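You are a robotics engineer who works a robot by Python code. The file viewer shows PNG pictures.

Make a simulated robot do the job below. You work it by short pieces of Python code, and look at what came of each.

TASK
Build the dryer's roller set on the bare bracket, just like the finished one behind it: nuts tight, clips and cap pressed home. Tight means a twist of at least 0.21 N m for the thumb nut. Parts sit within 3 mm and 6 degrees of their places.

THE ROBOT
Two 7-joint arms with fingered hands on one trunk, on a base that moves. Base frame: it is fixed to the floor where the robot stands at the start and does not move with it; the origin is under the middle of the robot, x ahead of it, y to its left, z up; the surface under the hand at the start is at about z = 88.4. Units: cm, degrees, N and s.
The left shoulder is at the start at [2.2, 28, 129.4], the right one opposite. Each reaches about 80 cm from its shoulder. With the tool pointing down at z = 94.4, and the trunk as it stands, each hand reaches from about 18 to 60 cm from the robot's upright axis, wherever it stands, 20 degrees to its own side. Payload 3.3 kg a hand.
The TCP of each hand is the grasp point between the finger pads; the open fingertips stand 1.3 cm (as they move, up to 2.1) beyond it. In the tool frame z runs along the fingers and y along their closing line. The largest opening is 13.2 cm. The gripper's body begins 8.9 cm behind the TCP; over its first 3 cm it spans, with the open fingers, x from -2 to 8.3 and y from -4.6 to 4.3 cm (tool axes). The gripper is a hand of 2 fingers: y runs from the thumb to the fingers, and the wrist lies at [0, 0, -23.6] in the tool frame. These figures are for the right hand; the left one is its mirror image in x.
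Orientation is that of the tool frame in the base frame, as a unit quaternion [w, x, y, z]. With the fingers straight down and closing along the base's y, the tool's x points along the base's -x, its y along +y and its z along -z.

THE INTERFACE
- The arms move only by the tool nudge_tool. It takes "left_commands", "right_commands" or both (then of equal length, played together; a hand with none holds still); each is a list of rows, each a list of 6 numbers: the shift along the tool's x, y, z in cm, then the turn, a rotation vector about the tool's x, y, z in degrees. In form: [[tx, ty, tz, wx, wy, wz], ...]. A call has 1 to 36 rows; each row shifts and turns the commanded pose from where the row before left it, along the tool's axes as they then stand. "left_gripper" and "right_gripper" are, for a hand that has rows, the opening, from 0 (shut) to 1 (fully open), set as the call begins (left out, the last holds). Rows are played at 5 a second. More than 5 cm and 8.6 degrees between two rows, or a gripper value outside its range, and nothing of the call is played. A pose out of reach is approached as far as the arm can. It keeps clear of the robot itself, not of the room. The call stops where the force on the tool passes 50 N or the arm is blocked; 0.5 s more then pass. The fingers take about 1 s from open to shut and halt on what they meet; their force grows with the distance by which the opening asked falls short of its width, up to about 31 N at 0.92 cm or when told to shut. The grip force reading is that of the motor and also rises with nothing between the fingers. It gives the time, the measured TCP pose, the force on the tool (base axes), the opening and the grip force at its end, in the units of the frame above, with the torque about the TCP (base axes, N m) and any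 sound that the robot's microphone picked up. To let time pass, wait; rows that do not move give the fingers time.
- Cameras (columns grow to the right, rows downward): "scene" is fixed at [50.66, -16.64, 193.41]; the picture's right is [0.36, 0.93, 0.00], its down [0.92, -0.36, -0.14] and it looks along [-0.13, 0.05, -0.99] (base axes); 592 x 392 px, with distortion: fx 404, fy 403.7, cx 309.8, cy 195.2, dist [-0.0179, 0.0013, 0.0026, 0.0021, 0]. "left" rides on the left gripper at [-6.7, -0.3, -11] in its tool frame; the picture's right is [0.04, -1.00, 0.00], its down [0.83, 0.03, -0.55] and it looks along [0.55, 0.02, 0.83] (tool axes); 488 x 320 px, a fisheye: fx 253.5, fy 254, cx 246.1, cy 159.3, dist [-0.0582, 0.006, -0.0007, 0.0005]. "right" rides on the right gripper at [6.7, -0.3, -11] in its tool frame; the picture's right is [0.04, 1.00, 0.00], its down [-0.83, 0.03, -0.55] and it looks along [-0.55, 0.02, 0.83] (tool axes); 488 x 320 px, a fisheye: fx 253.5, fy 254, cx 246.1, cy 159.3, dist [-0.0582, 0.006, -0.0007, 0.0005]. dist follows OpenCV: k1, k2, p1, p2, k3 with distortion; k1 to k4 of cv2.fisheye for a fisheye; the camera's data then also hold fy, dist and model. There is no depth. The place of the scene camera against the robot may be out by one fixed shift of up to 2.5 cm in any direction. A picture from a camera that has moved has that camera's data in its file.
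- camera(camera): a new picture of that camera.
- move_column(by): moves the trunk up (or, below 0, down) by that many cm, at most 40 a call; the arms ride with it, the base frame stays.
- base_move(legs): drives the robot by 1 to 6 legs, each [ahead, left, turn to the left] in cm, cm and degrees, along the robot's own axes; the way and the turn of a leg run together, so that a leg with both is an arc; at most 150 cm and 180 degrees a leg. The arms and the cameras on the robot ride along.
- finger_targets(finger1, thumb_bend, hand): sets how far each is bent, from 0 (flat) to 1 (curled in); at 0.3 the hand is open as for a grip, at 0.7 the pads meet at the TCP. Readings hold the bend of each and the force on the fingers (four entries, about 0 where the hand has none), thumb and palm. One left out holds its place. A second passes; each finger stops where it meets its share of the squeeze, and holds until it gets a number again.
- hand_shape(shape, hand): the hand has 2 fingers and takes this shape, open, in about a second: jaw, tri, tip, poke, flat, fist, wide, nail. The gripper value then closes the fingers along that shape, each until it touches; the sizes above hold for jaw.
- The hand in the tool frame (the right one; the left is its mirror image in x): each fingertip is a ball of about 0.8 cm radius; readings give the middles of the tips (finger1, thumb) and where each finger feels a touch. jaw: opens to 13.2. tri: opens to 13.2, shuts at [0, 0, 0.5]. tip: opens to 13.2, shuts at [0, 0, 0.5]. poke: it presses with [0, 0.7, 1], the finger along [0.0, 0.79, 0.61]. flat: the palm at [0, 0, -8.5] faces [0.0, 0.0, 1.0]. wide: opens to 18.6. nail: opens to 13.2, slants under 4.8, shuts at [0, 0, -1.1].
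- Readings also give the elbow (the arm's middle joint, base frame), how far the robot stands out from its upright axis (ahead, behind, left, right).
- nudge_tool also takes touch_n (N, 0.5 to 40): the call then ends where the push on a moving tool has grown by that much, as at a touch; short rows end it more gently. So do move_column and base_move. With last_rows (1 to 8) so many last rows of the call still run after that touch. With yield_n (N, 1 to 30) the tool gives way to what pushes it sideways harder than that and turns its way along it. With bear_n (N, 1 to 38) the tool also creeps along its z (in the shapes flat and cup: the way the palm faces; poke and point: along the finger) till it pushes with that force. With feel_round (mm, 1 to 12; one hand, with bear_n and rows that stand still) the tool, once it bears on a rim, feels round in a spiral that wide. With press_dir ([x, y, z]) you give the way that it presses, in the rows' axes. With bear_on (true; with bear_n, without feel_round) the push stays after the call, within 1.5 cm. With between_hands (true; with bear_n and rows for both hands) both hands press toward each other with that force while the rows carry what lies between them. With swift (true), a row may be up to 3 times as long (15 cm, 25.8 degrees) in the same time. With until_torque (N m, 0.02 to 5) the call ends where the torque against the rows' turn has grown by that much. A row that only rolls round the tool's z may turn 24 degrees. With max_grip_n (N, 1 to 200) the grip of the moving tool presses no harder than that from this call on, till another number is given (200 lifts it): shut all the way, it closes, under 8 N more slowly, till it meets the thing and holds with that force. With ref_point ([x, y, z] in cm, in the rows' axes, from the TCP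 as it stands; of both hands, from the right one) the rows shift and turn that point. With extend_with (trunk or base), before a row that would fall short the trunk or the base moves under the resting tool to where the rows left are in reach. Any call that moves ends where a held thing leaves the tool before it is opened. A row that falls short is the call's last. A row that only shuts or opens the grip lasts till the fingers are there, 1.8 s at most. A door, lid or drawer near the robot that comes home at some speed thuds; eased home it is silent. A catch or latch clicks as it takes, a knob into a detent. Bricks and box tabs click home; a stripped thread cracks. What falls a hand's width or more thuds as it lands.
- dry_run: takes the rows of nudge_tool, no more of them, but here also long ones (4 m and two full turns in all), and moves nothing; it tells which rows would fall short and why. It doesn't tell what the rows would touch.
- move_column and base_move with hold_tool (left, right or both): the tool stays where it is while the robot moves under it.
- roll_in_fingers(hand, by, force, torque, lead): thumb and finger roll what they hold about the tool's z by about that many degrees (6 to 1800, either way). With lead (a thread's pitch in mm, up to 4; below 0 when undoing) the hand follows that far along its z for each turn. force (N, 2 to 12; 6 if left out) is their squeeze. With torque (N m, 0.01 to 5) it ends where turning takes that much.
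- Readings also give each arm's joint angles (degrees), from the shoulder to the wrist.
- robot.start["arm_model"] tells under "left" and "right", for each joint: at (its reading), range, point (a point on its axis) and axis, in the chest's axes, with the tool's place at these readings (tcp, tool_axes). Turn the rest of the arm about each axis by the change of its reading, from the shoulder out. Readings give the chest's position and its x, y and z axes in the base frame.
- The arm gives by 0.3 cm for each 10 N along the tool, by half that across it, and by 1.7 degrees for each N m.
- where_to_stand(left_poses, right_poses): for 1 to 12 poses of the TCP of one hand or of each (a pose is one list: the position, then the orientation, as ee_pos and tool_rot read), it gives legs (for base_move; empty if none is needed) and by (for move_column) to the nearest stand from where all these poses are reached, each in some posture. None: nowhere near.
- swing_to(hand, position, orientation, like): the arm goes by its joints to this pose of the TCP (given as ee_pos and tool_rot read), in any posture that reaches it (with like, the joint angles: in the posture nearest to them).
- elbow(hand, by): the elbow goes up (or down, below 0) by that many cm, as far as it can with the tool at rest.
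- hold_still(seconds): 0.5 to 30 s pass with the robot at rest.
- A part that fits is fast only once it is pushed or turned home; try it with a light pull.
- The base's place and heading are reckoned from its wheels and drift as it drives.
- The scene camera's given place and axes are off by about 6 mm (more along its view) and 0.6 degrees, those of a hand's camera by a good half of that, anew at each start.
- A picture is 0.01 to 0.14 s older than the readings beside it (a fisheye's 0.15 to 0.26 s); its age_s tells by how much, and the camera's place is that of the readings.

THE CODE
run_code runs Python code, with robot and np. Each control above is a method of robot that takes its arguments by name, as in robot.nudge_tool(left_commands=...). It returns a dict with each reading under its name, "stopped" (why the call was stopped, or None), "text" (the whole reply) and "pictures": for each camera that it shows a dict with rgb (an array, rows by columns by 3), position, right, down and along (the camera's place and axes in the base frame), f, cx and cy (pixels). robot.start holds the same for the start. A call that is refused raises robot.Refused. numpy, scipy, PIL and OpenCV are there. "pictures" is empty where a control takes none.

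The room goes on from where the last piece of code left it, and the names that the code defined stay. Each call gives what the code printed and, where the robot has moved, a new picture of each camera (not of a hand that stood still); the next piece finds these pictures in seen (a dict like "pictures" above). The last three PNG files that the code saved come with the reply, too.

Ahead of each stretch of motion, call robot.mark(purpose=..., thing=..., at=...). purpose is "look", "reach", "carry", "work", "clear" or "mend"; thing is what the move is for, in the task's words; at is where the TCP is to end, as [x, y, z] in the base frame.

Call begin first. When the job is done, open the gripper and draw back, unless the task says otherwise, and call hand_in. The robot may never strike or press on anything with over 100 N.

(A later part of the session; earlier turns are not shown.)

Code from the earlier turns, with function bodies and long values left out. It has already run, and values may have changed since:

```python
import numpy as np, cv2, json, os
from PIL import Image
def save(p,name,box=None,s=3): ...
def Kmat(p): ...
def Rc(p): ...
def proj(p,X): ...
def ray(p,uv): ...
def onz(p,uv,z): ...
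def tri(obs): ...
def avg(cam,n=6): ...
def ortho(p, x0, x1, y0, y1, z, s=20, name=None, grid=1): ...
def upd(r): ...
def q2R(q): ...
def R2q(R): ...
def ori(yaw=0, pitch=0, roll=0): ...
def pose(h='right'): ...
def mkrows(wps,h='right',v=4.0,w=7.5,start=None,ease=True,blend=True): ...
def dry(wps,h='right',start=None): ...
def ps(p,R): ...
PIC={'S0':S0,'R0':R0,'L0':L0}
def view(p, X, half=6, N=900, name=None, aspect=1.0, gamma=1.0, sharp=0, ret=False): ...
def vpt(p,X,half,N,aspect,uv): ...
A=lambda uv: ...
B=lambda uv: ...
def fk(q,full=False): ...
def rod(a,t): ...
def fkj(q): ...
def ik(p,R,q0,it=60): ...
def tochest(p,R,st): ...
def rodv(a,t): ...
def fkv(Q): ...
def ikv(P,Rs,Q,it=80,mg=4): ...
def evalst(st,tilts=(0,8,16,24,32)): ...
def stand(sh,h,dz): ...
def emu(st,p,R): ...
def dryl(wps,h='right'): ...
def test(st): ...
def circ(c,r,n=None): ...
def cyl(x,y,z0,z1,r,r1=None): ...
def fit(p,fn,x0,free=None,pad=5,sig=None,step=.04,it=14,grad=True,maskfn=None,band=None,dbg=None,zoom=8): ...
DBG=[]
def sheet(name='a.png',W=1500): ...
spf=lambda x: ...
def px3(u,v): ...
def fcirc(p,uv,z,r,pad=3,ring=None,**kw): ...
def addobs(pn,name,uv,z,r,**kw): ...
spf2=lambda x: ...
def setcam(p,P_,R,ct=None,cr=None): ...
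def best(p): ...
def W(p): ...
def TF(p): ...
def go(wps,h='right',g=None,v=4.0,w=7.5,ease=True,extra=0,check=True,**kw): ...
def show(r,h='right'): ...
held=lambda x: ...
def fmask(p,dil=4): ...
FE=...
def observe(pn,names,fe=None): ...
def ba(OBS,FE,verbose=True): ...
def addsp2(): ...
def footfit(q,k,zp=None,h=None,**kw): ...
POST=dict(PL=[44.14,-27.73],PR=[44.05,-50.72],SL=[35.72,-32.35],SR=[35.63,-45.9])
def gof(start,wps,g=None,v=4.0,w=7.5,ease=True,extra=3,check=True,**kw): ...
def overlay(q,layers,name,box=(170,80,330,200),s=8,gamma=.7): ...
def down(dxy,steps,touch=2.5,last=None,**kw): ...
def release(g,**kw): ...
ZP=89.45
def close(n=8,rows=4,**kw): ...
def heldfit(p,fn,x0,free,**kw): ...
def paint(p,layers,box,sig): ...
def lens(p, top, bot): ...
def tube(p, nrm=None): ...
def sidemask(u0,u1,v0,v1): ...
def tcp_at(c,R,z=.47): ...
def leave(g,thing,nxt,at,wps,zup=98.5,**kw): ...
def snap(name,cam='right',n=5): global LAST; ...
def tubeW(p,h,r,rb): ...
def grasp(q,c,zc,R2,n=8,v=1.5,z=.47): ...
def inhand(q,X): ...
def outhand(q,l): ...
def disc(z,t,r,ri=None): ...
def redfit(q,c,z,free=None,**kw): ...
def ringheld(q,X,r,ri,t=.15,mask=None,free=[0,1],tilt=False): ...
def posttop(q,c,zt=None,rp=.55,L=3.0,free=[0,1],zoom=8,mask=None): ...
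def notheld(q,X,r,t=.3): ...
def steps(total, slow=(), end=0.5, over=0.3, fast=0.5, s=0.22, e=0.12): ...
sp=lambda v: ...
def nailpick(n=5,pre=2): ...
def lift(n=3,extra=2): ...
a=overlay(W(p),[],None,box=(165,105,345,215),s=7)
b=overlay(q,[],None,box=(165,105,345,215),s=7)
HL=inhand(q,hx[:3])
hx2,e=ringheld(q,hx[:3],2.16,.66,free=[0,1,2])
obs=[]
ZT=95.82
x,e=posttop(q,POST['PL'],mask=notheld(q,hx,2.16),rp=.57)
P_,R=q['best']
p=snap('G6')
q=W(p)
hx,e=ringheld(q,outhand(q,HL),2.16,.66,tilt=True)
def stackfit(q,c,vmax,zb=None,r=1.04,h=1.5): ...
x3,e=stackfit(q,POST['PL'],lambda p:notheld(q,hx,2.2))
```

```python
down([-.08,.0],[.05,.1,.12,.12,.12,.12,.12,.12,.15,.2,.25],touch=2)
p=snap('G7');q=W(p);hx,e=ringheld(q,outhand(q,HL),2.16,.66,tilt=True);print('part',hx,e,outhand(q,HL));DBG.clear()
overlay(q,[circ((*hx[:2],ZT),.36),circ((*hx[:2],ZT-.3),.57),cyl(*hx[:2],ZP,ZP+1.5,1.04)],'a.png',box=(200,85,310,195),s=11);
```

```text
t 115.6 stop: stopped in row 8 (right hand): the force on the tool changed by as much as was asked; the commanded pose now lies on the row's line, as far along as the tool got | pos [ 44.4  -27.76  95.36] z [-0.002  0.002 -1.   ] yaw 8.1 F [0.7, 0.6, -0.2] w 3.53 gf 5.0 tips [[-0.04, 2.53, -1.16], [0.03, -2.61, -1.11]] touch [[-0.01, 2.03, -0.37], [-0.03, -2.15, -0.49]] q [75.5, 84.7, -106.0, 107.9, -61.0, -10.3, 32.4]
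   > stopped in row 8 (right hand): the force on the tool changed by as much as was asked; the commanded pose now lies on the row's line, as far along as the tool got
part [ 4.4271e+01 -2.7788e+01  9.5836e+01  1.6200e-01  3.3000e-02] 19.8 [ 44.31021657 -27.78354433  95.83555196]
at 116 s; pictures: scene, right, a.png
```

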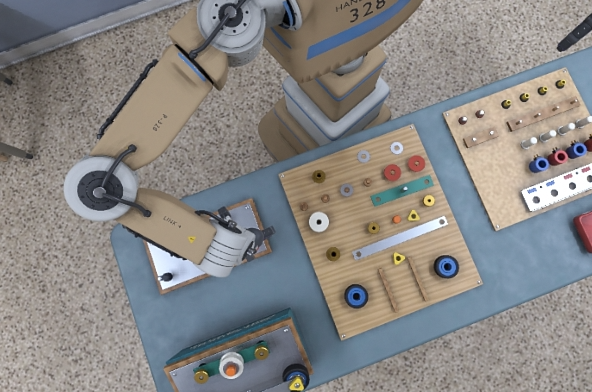

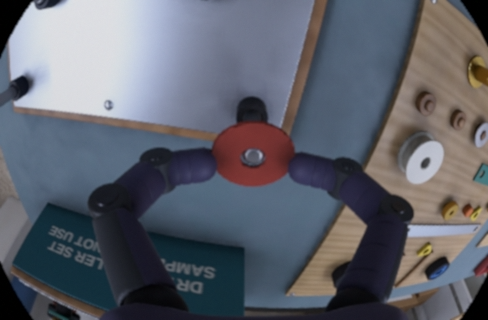

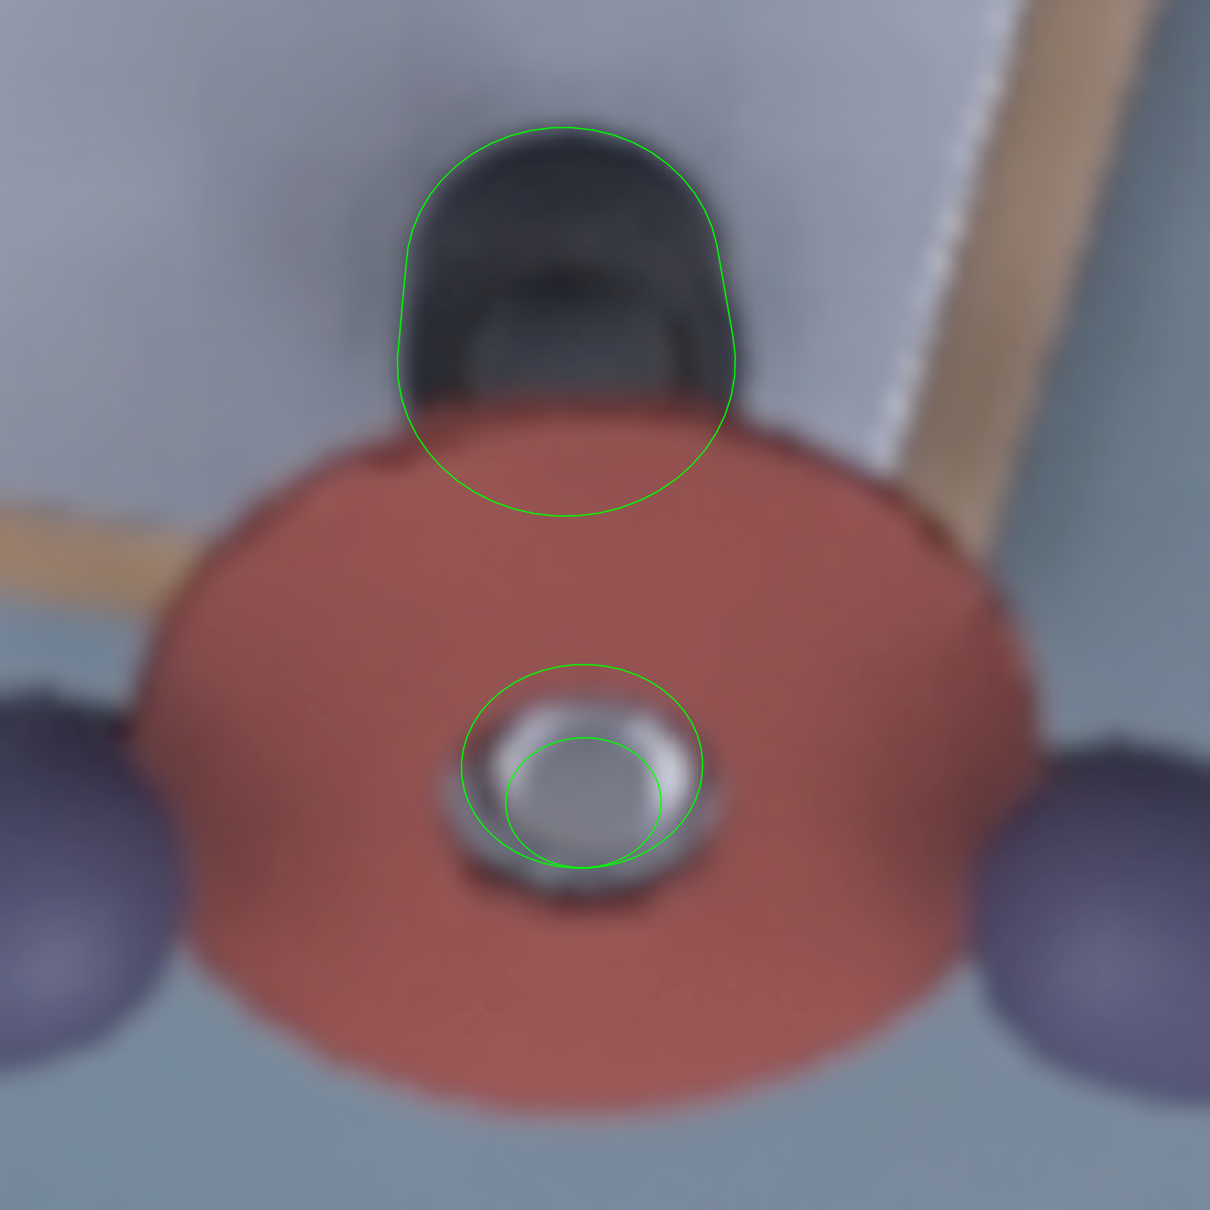

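```python
down([-.1,.02],[.0,.0,.08,.1,.1,.1,.1,.12,.12],touch=2)
p=snap('G8');q=W(p);hx,e=ringheld(q,outhand(q,HL),2.16,.66,tilt=True);print('part',hx,e,outhand(q,HL));DBG.clear()
overlay(q,[circ((*hx[:2],ZT),.36),circ((*hx[:2],ZT-.3),.57),cyl(*hx[:2],ZP,ZP+1.5,1.04)],'a.png',box=(200,85,310,195),s=11);
```

```text
t 117.7 stop: None | pos [ 44.18 -27.62  94.65] z [-0.002  0.002 -1.   ] yaw 8.1 F [-0.4, -0.6, 0.0] w 3.49 gf 4.6 tips [[-0.04, 2.53, -1.16], [0.03, -2.61, -1.11]] touch [[-0.01, 2.12, -0.49], [0.05, -2.13, -0.43]] q [74.2, 84.0, -106.6, 107.1, -59.1, -10.6, 32.0]
part [ 4.4065e+01 -2.7675e+01  9.5046e+01  1.5100e-01  3.6000e-02] 27.6 [ 44.11647203 -27.67550863  95.04611758]
at 118 s; pictures: scene, right, a.png
```

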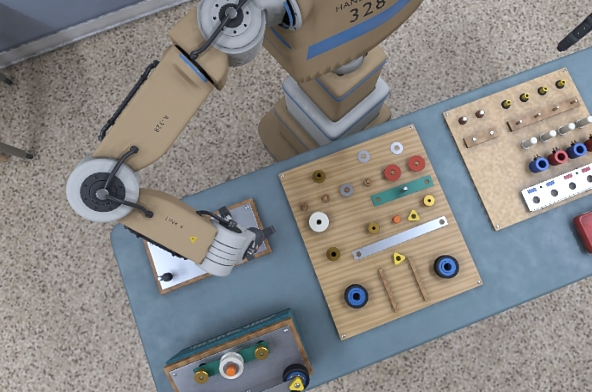

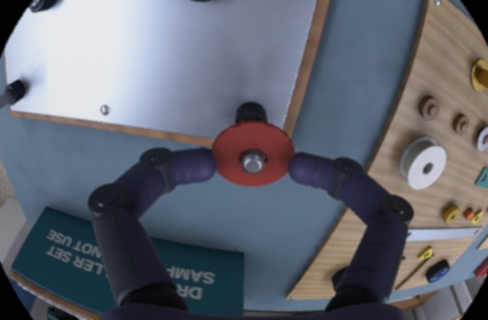

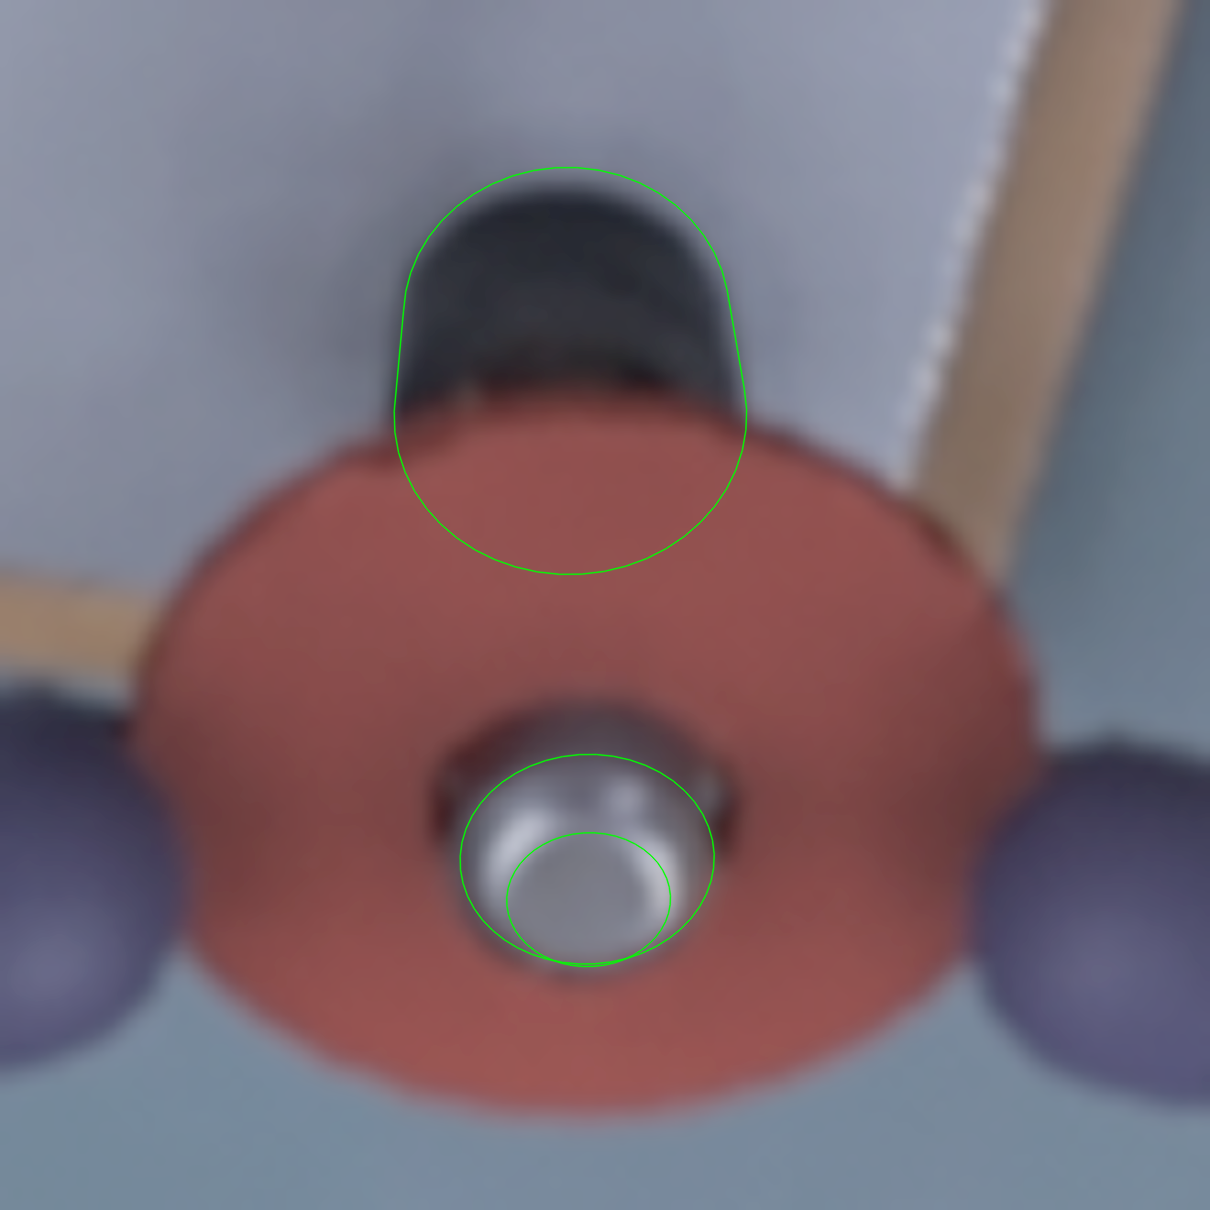

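```python
down([.03,-.01],[.3]+[.45]*7+[.2,.12],touch=2.5)
p=snap('G9');q=W(p);hx,e=ringheld(q,outhand(q,HL),2.16,.66,tilt=True);print('part',hx,e,outhand(q,HL));DBG.clear()
overlay(q,[],'a.png',box=(180,95,330,225),s=8);
```

```text
t 120.6 stop: stopped in row 10 (right hand): the force on the tool changed by as much as was asked; the commanded pose now lies on the row's line, as far along as the tool got | pos [ 44.22 -27.7   91.12] z [-0.002  0.002 -1.   ] yaw 8.1 F [0.1, -0.4, 0.0] w 3.5 gf 4.7 tips [[-0.04, 2.53, -1.16], [0.03, -2.61, -1.11]] touch [[0.01, 2.08, -0.42], [-0.03, -2.12, -0.41]] q [68.5, 80.0, -108.9, 101.7, -50.9, -11.1, 30.1]
   > stopped in row 10 (right hand): the force on the tool changed by as much as was asked; the commanded pose now lies on the row's line, as far along as the tool got
part [ 4.4085e+01 -2.7802e+01  9.1519e+01  5.5000e-02 -2.1000e-02] 16.0 [ 44.18723263 -27.78324865  91.5186824 ]
at 121 s; pictures: scene, right, a.png
```

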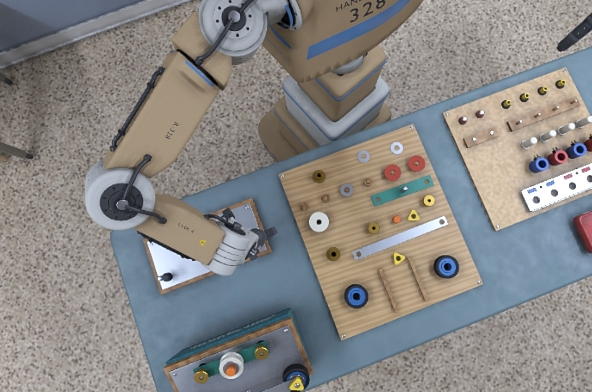

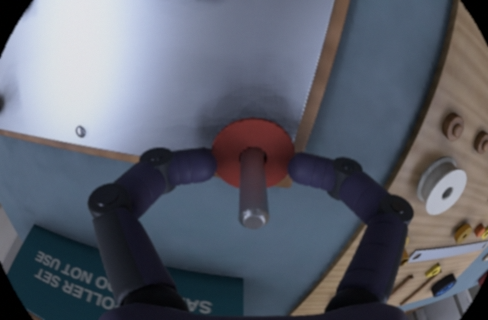

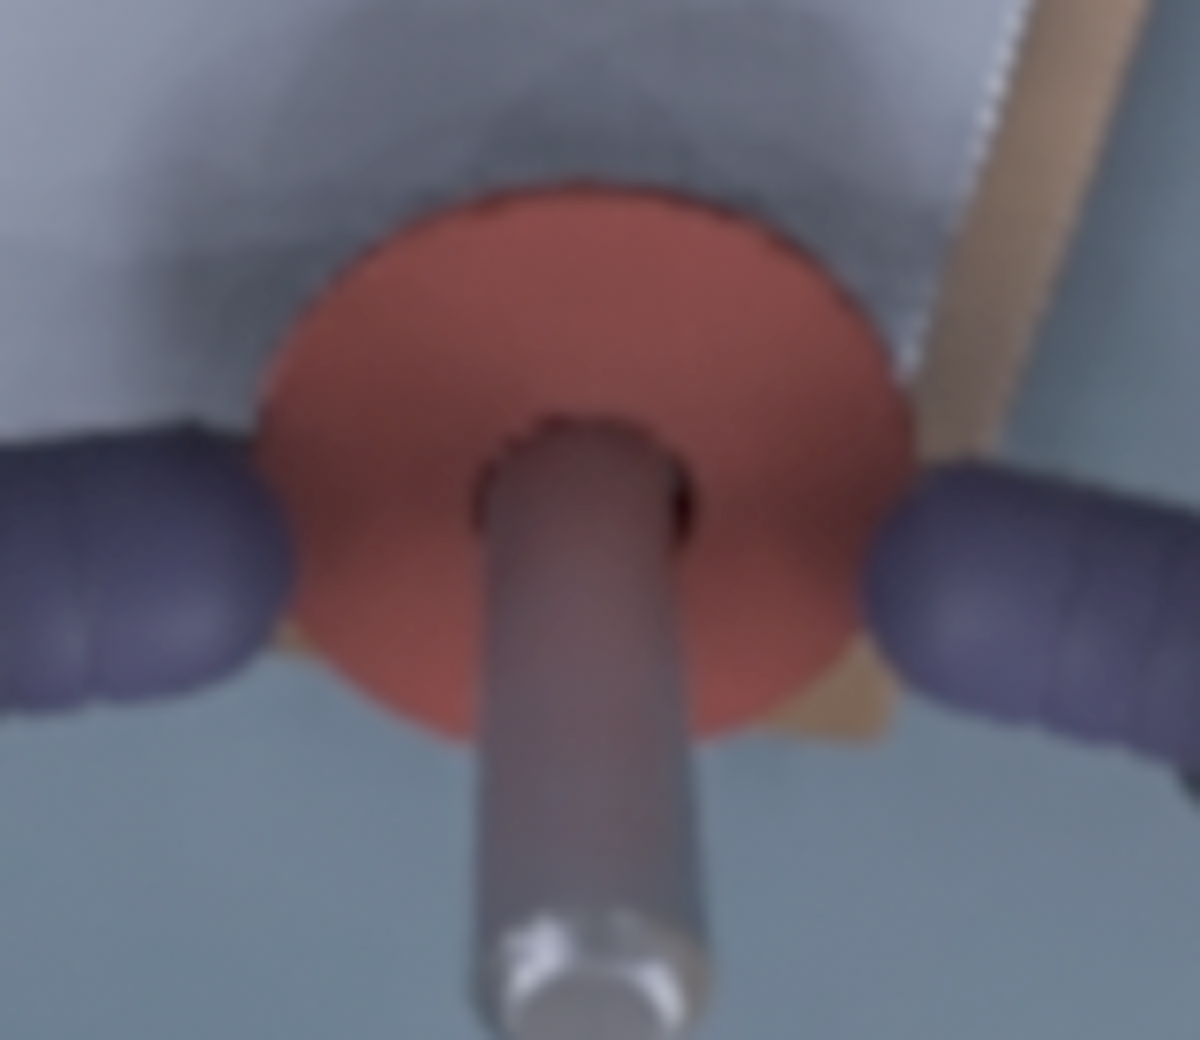

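```python
R2=ori(45,0);c=np.array(FE['r2'][:2])+[.05,0]
leave(4.8/13.2,'red washer','red washer',[*c,89.0],[([42,-10,98.5],ori(25)),([c[0],c[1]-2,95],R2),([c[0]-.15,c[1]-.2,91.2],R2)],zup=97.3)
p=snap('H1');q=W(p);x,e=redfit(q,c,89.58);print(x,e,q['best'][0]);sheet('a.png')
```

```text
t 121.7 stop: None | pos [ 44.23 -27.7   91.12] z [-0.002  0.002 -1.   ] yaw 8.1 F [0.06, -0.08, -0.09] w 4.87 gf 0.1 tips [[-0.06, 3.19, -1.16], [0.01, -3.18, -1.13]] touch None q [68.5, 80.0, -108.9, 101.8, -51.0, -11.2, 30.1]
t 125.9 stop: None | pos [40.05 12.14 90.82] z [ 0.005 -0.002 -1.   ] yaw 44.7 F [0.18, -0.06, -0.01] w 4.87 gf 0.0 tips [[-0.06, 3.19, -1.16], [0.01, -3.18, -1.13]] touch None q [76.5, 7.7, -112.8, 88.3, -65.2, -13.1, 55.6]
[40.15  12.106  2.165] 9.1 [40.06096324 12.10319956 90.84137607]
at 126 s; pictures: scene, right, a.png
```

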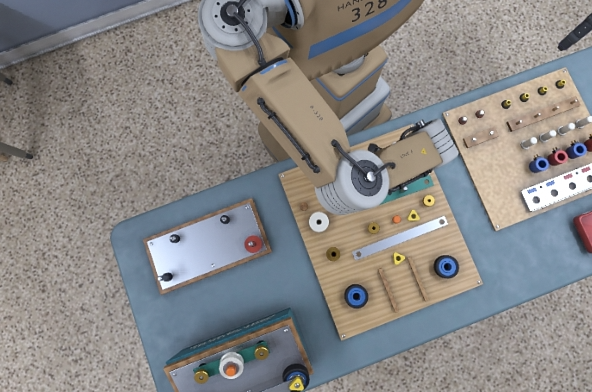

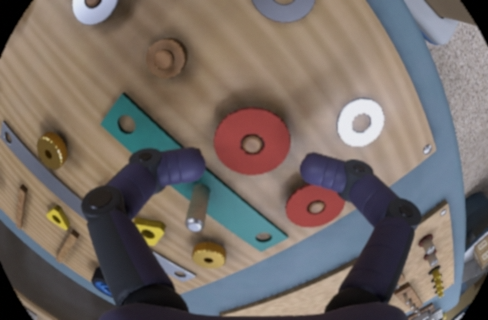

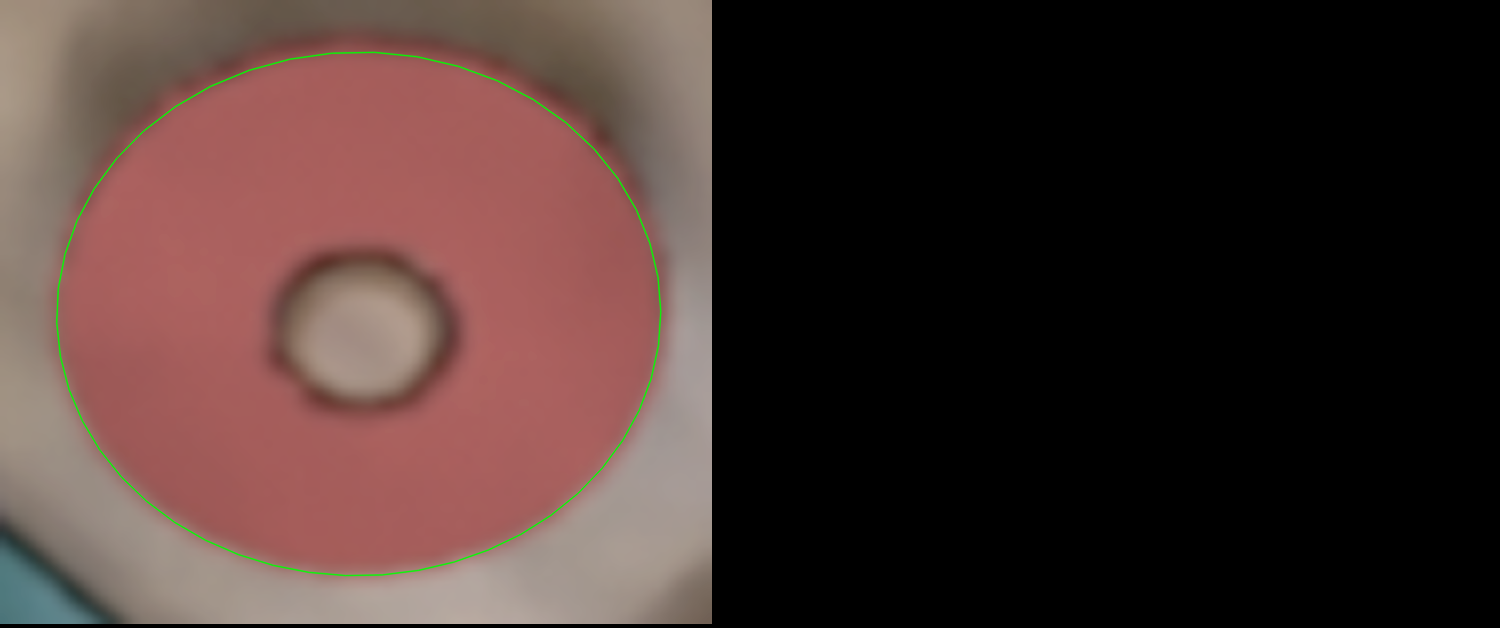

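```python
x,e=redfit(q,x[:2],89.61);DBG.clear();P_,R=q['best']
gof((P_,R),[([x[0],x[1],89.06],R)],v=.8,extra=2)
p=snap('H2');q=W(p);x,e=redfit(q,x[:2],89.61);print(x,e,inhand(q,[x[0],x[1],89.61]));DBG.clear()
close(5,rows=3)
p=snap('H3');a=overlay(W(p),[],None,box=(165,105,345,215),s=7)
robot.mark(purpose='carry',thing='red washer',at=[43.9,-50.7,91])
lift()
p=snap('H4');q=W(p);b=overlay(q,[],None,box=(165,105,345,215),s=7);Image.fromarray(np.vstack([a,b])).save('a.png')
hx,e=ringheld(q,outhand(q,[0,0,-.45]),2.16,.66,free=[0,1,2],tilt=True);print(hx,e,inhand(q,hx[:3]));DBG.clear()
```

```text
t 127.2 stop: None | pos [40.23 12.38 89.23] z [ 0.003 -0.003 -1.   ] yaw 44.8 F [-0.25, -0.54, 0.11] w 4.87 gf 0.1 tips [[-0.06, 3.19, -1.16], [0.01, -3.18, -1.13]] touch None q [74.4, 6.9, -113.9, 84.7, -63.1, -13.6, 53.1]
[40.17  12.394  2.168] 8.1 [-0.02707961  0.03515432 -0.47244967]
t 128.6 stop: None | pos [40.27 12.35 89.37] z [ 0.003 -0.003 -1.   ] yaw 44.8 F [0.04, 0.0, 1.0] w 3.71 gf 4.9 tips [[-0.05, 2.56, -1.17], [0.07, -2.75, -1.25]] touch [[-0.23, 2.1, -0.44], [0.41, -2.26, -0.48]] q [74.5, 6.9, -113.9, 84.8, -63.2, -13.6, 53.1]
t 129.7 stop: None | pos [40.19 12.25 91.56] z [ 0.005 -0.002 -1.   ] yaw 44.7 F [-0.05, 0.07, -0.06] w 3.67 gf 5.2 tips [[-0.05, 2.56, -1.17], [0.02, -2.59, -1.13]] touch [[-0.33, 2.13, -0.41], [0.4, -2.1, -0.48]] q [77.2, 8.1, -111.8, 89.0, -66.3, -12.8, 55.9]
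[ 4.0264e+01  1.2228e+01  9.1816e+01 -2.1000e-02 -3.0000e-02] 14.4 [-0.07174248 -0.00838479 -0.29369043]
at 130 s; pictures: scene, right, a.png
```

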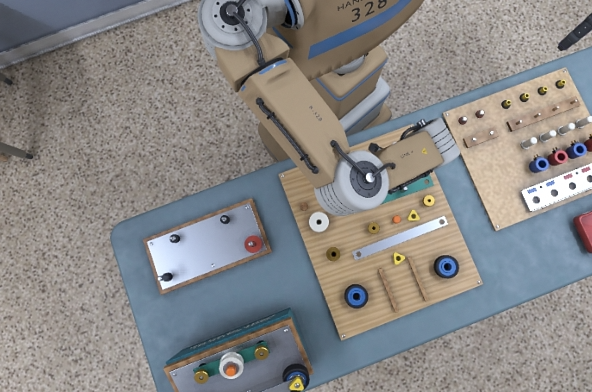

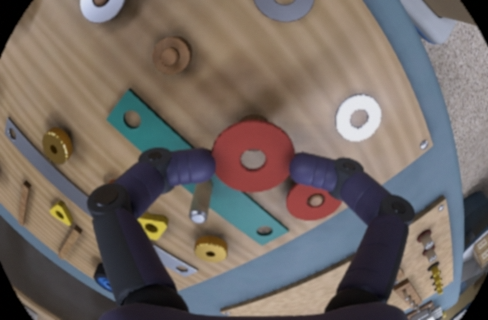

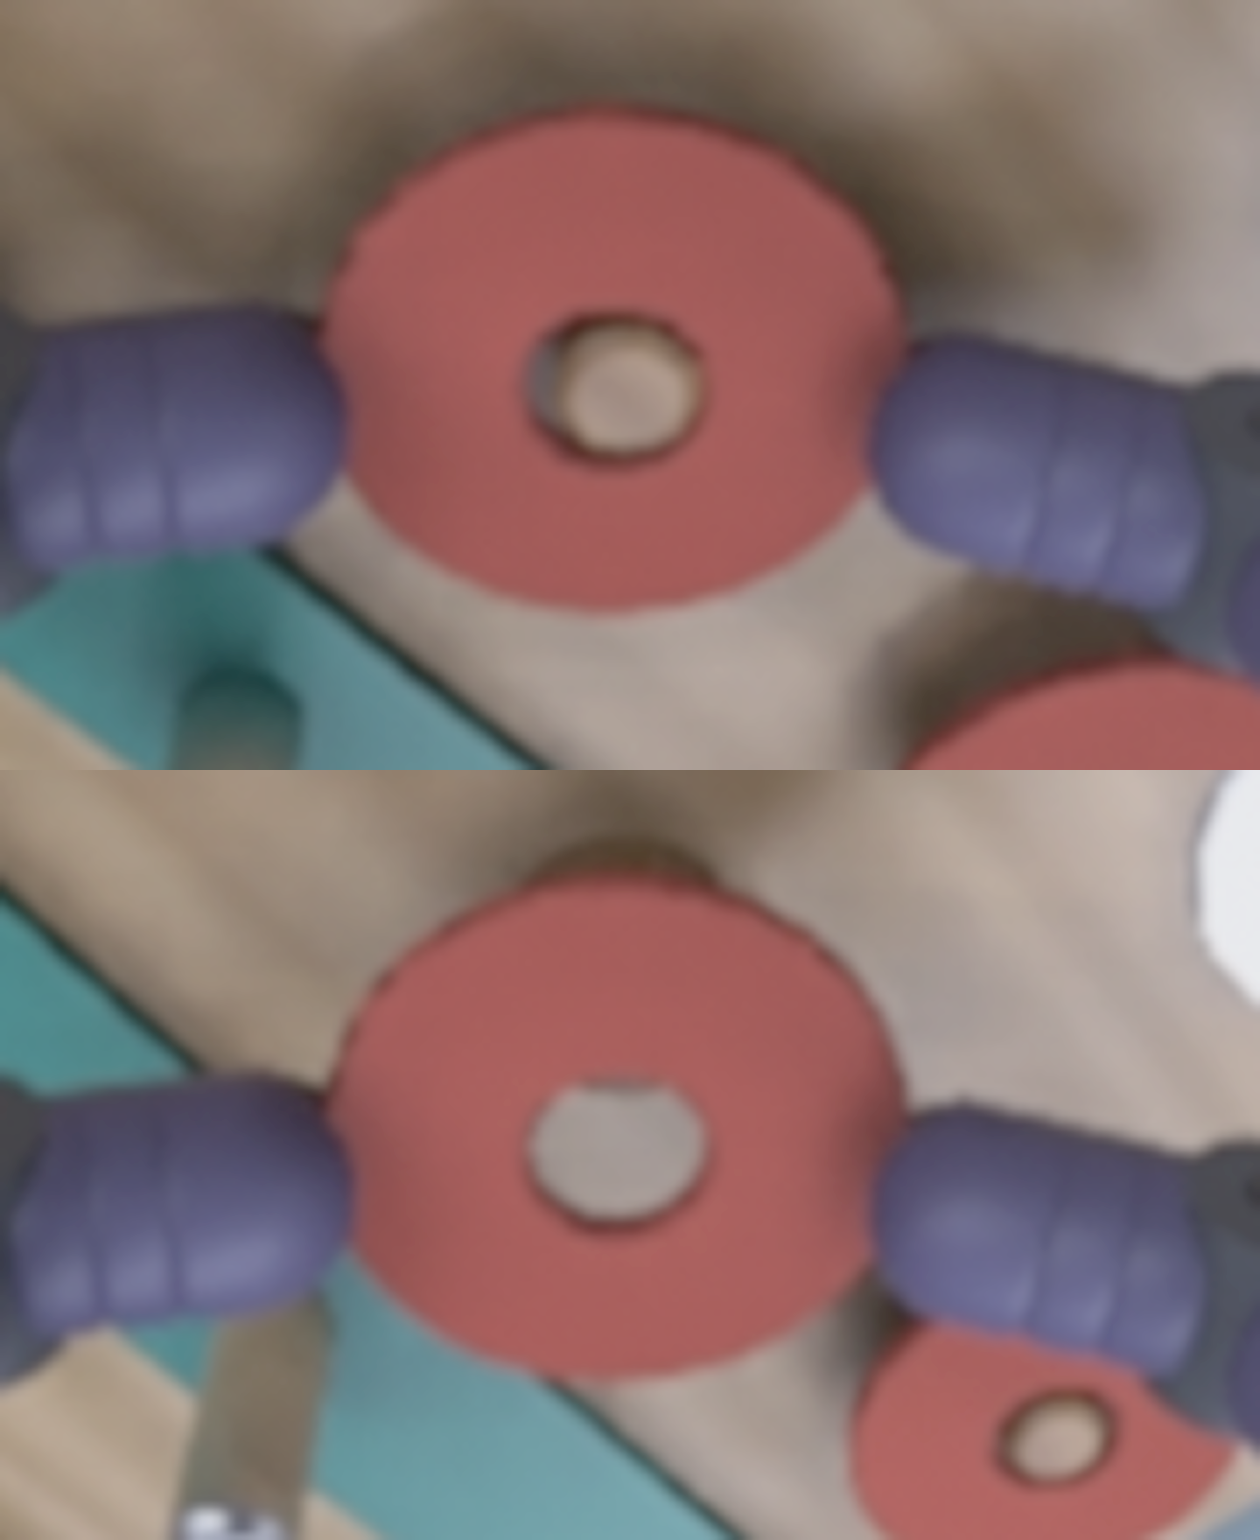

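```python
def ringnow(name,r,ri,**kw):
    global q,hx
    p=snap(name);q=W(p);hx,e=ringheld(q,outhand(q,HL),r,ri,tilt=True,**kw);print('part',hx,e,'was',np.round(outhand(q,HL),3));return hx
def holeview(name='a.png',z=None,extra=[]):
    z=ZT if z is None else z;uv=np.round(proj(q,hx[:3])[0]).astype(int)
    return overlay(q,[circ((*hx[:2],z),.36),circ((*hx[:2],z-.3),.57)]+extra,name,box=(uv[0]-55,uv[1]-72,uv[0]+55,uv[1]+38),s=11)
P_,R=q['best'];hx,e=ringheld(q,outhand(q,[0,0,-.43]),2.16,.66,tilt=True);HL=inhand(q,hx[:3]);print(hx,HL);DBG.clear()
R3=ori(15)
gof((P_,R),[(P_+[0,-2,4],R),([46,-20,99],ori(25)),([47,-40,99],R3),(np.r_[POST['PR'],97.9]+[2.4,1.3,0]-R3@HL,R3)])
ringnow('H5',2.16,.66)
x,e=posttop(q,POST['PR'],mask=notheld(q,hx,2.16),rp=.57);print('top',x,e)
x3,e=stackfit(q,x[:2],lambda p:notheld(q,hx,2.2)&fmask(p));print(x3,e);sheet('b.png')
P_,R=q['best'];d=x[:2]-hx[:2]-R[:2,0]*-.03
gof((P_,R),[(P_+np.r_[d,-.5],R),(P_+np.r_[d,96.3-hx[2]],R)],v=1.2,extra=3)
ringnow('H6',2.16,.66);DBG.clear();holeview(extra=[cyl(*hx[:2],ZP,ZP+1.5,1.04)]);
```

```text
[ 4.0212e+01  1.2164e+01  9.1952e+01 -3.0000e-03 -1.0000e-02] [ 0.01007103 -0.01799144 -0.42974285]
t 135.1 stop: None | pos [ 46.14 -49.24  97.51] z [-0.004 -0.003 -1.   ] yaw 14.9 F [0.08, -0.16, -0.12] w 3.57 gf 4.9 tips [[-0.07, 2.55, -1.08], [0.01, -2.54, -1.17]] touch [[-0.28, 2.09, -0.42], [-0.1, -2.11, -0.38]] q [76.5, 87.8, -110.0, 57.8, -60.5, 16.4, -20.7]
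part [ 4.6318e+01 -4.9279e+01  9.7953e+01  3.9000e-02  2.4000e-02] 12.4 was [ 46.231 -49.29   97.953]
top [ 44.024 -50.599  95.82    0.57 ] 28.0
[ 43.91  -50.622  43.955 -50.613] 26.5
t 136.7 stop: None | pos [ 43.96 -50.68  95.98] z [-0.004 -0.001 -1.   ] yaw 14.9 F [0.21, -0.18, -0.13] w 3.57 gf 5.0 tips [[-0.07, 2.55, -1.08], [0.01, -2.54, -1.17]] touch [[-0.31, 2.08, -0.41], [-0.15, -2.05, -0.41]] q [72.0, 89.8, -112.6, 59.5, -53.6, 19.1, -19.1]
part [ 4.4031e+01 -5.0742e+01  9.6367e+01  4.5000e-02 -4.0000e-03] 20.9 was [ 43.943 -50.729  96.367]
at 137 s; pictures: scene, right, b.png, a.png
```

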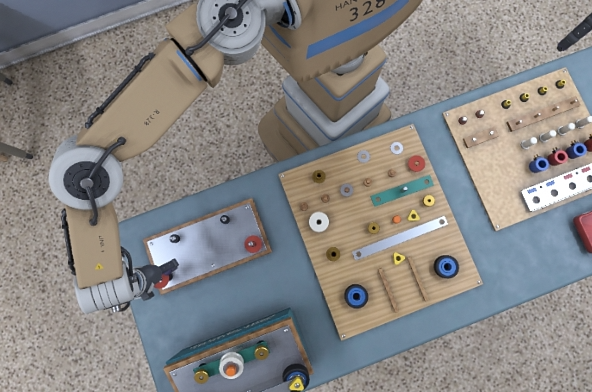

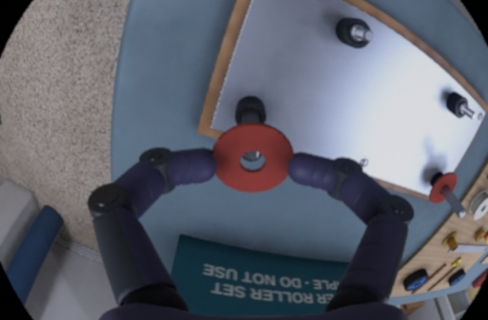

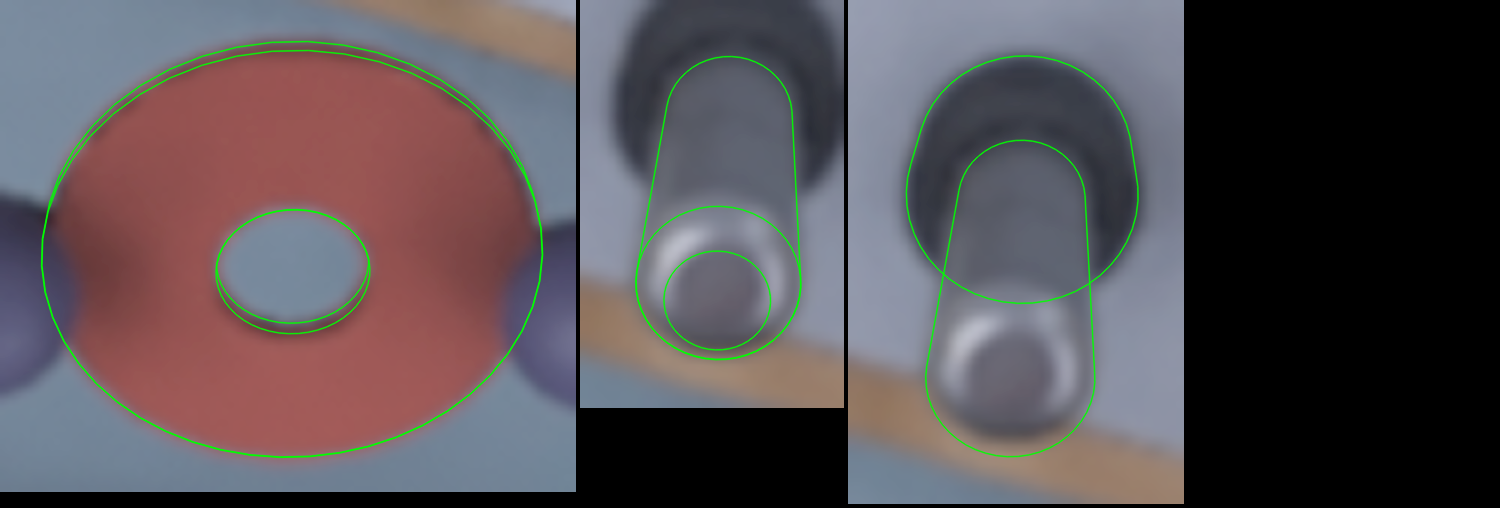

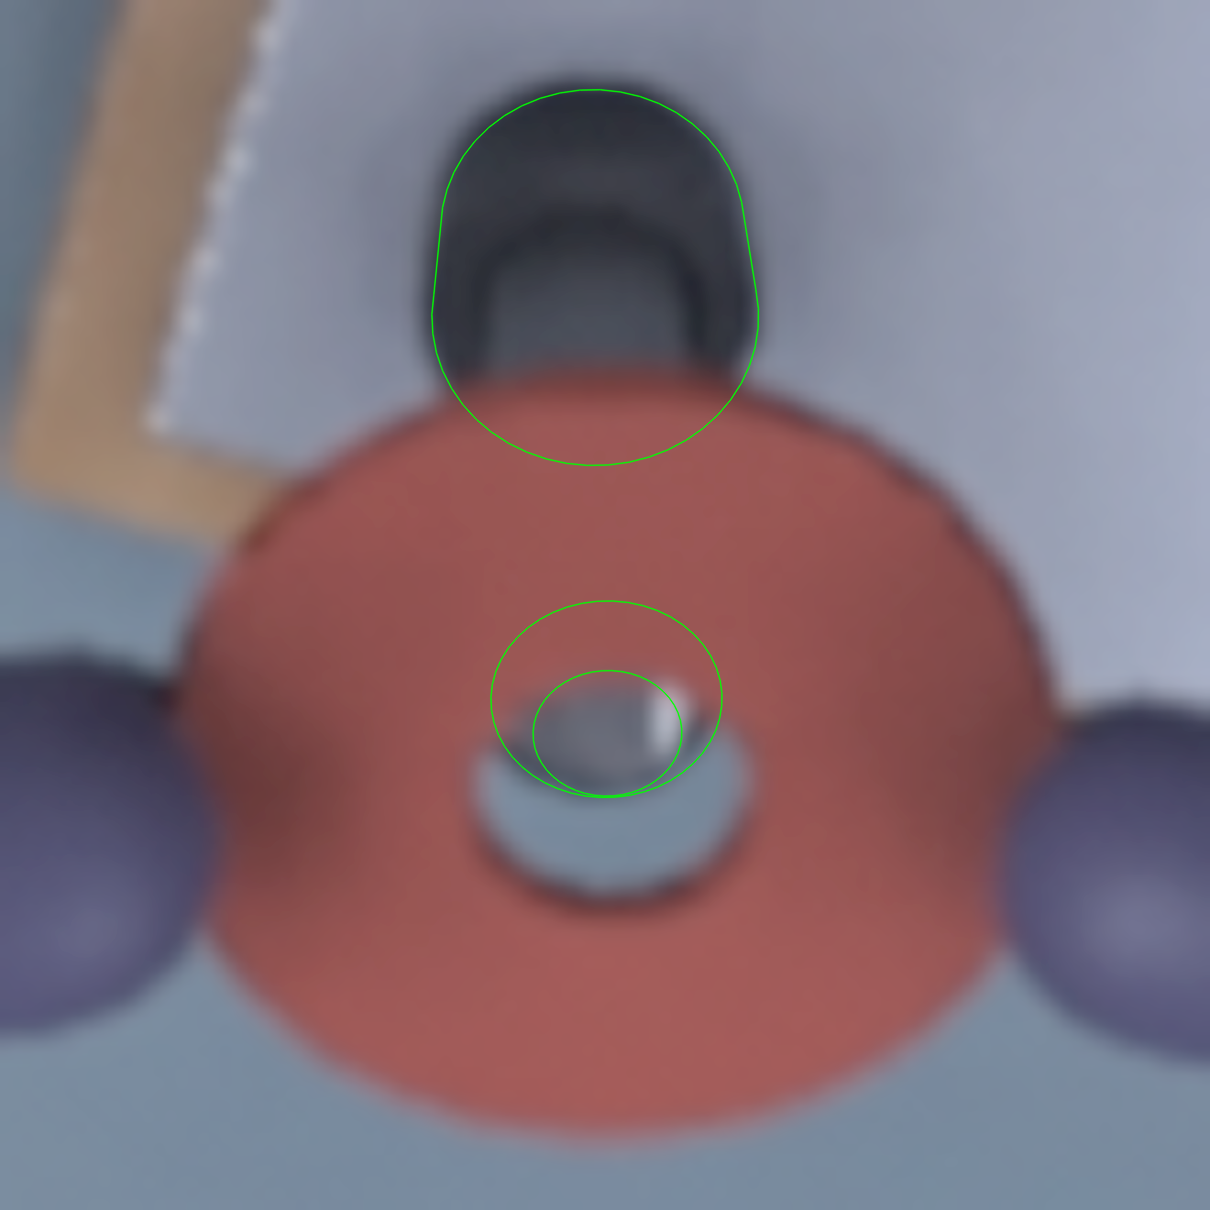

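```python
HL=inhand(q,hx[:3])
def tooldxy(a,b):
    R=q['best'][1];return (R[:2,0]*a+R[:2,1]*b)
down(tooldxy(.06,-.02),[.04,.1,.12,.12,.12,.12,.15,.2,.3]+[.45]*7+[.25,.15,.12],touch=2.2)
ringnow('H7',2.16,.66);DBG.clear();holeview();
```

```text
t 138.7 stop: stopped in row 7 (right hand): the force on the tool changed by as much as was asked; the commanded pose now lies on the row's line, as far along as the tool got | pos [ 43.91 -50.62  95.45] z [-0.004 -0.001 -1.   ] yaw 15.1 F [0.3, -0.4, 0.2] w 3.61 gf 5.2 tips [[-0.07, 2.55, -1.08], [-0.06, -2.71, -1.21]] touch [[0.09, 2.1, -0.39], [0.08, -2.02, -0.32]] q [70.8, 89.2, -113.4, 59.0, -51.7, 19.9, -18.3]
   > stopped in row 7 (right hand): the force on the tool changed by as much as was asked; the commanded pose now lies on the row's line, as far along as the tool got
part [ 4.4013e+01 -5.0657e+01  9.5846e+01  1.3500e-01  3.7000e-02] 22.3 was [ 44.028 -50.66   95.846]
at 139 s; pictures: scene, right, a.png
```

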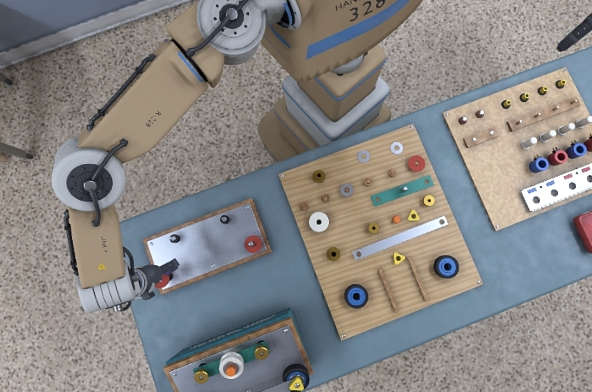

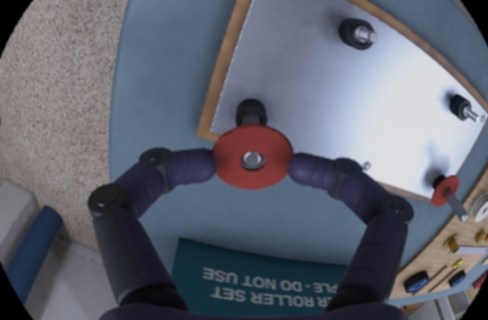

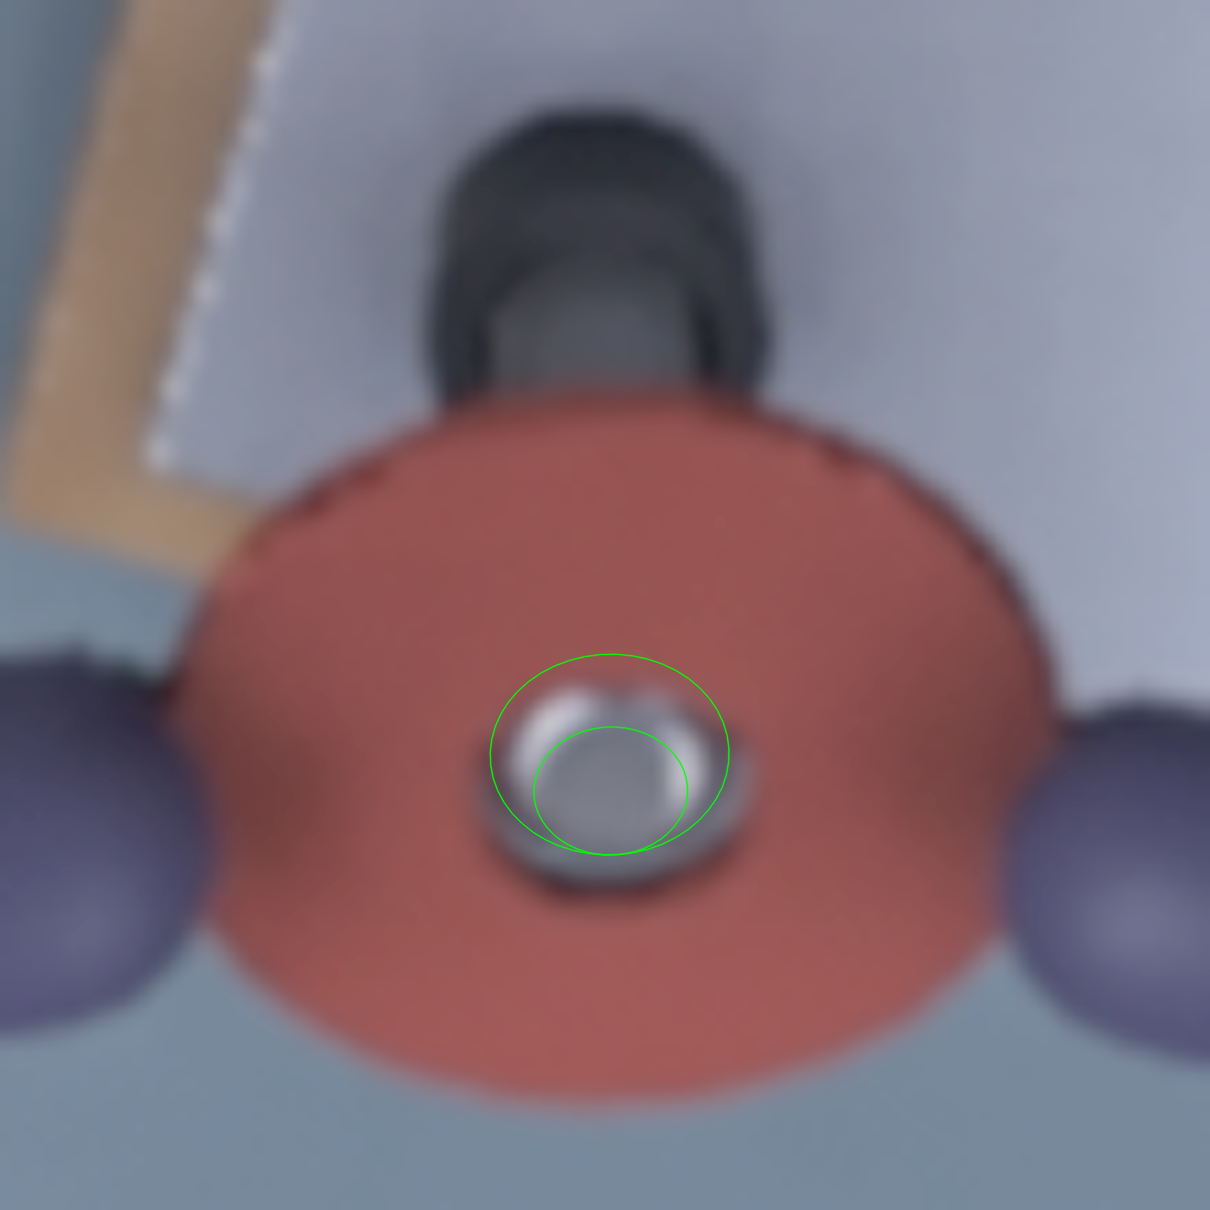

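```python
down(tooldxy(.1,-.02),[0,.06,.1,.1,.12,.12,.15,.2,.3]+[.45]*6+[.3,.15,.12],touch=2.2)
ringnow('H8',2.16,.66);DBG.clear();holeview();
```

```text
t 143.2 stop: stopped in row 18 (right hand): the force on the tool changed by as much as was asked; the commanded pose now lies on the row's line, as far along as the tool got | pos [ 43.72 -50.65  91.12] z [-0.004 -0.001 -1.   ] yaw 14.9 F [0.3, -0.1, 1.7] w 3.56 gf 4.8 tips [[-0.07, 2.55, -1.08], [0.14, -2.73, -1.13]] touch [[0.03, 2.13, -0.42], [-0.13, -2.14, -0.48]] q [59.4, 82.6, -117.4, 54.0, -36.4, 26.2, -9.3]
   > stopped in row 18 (right hand): the force on the tool changed by as much as was asked; the commanded pose now lies on the row's line, as far along as the tool got
part [ 4.3821e+01 -5.0721e+01  9.1507e+01  2.3000e-02 -2.4000e-02] 18.3 was [ 43.835 -50.706  91.507]
at 143 s; pictures: scene, right, a.png
```

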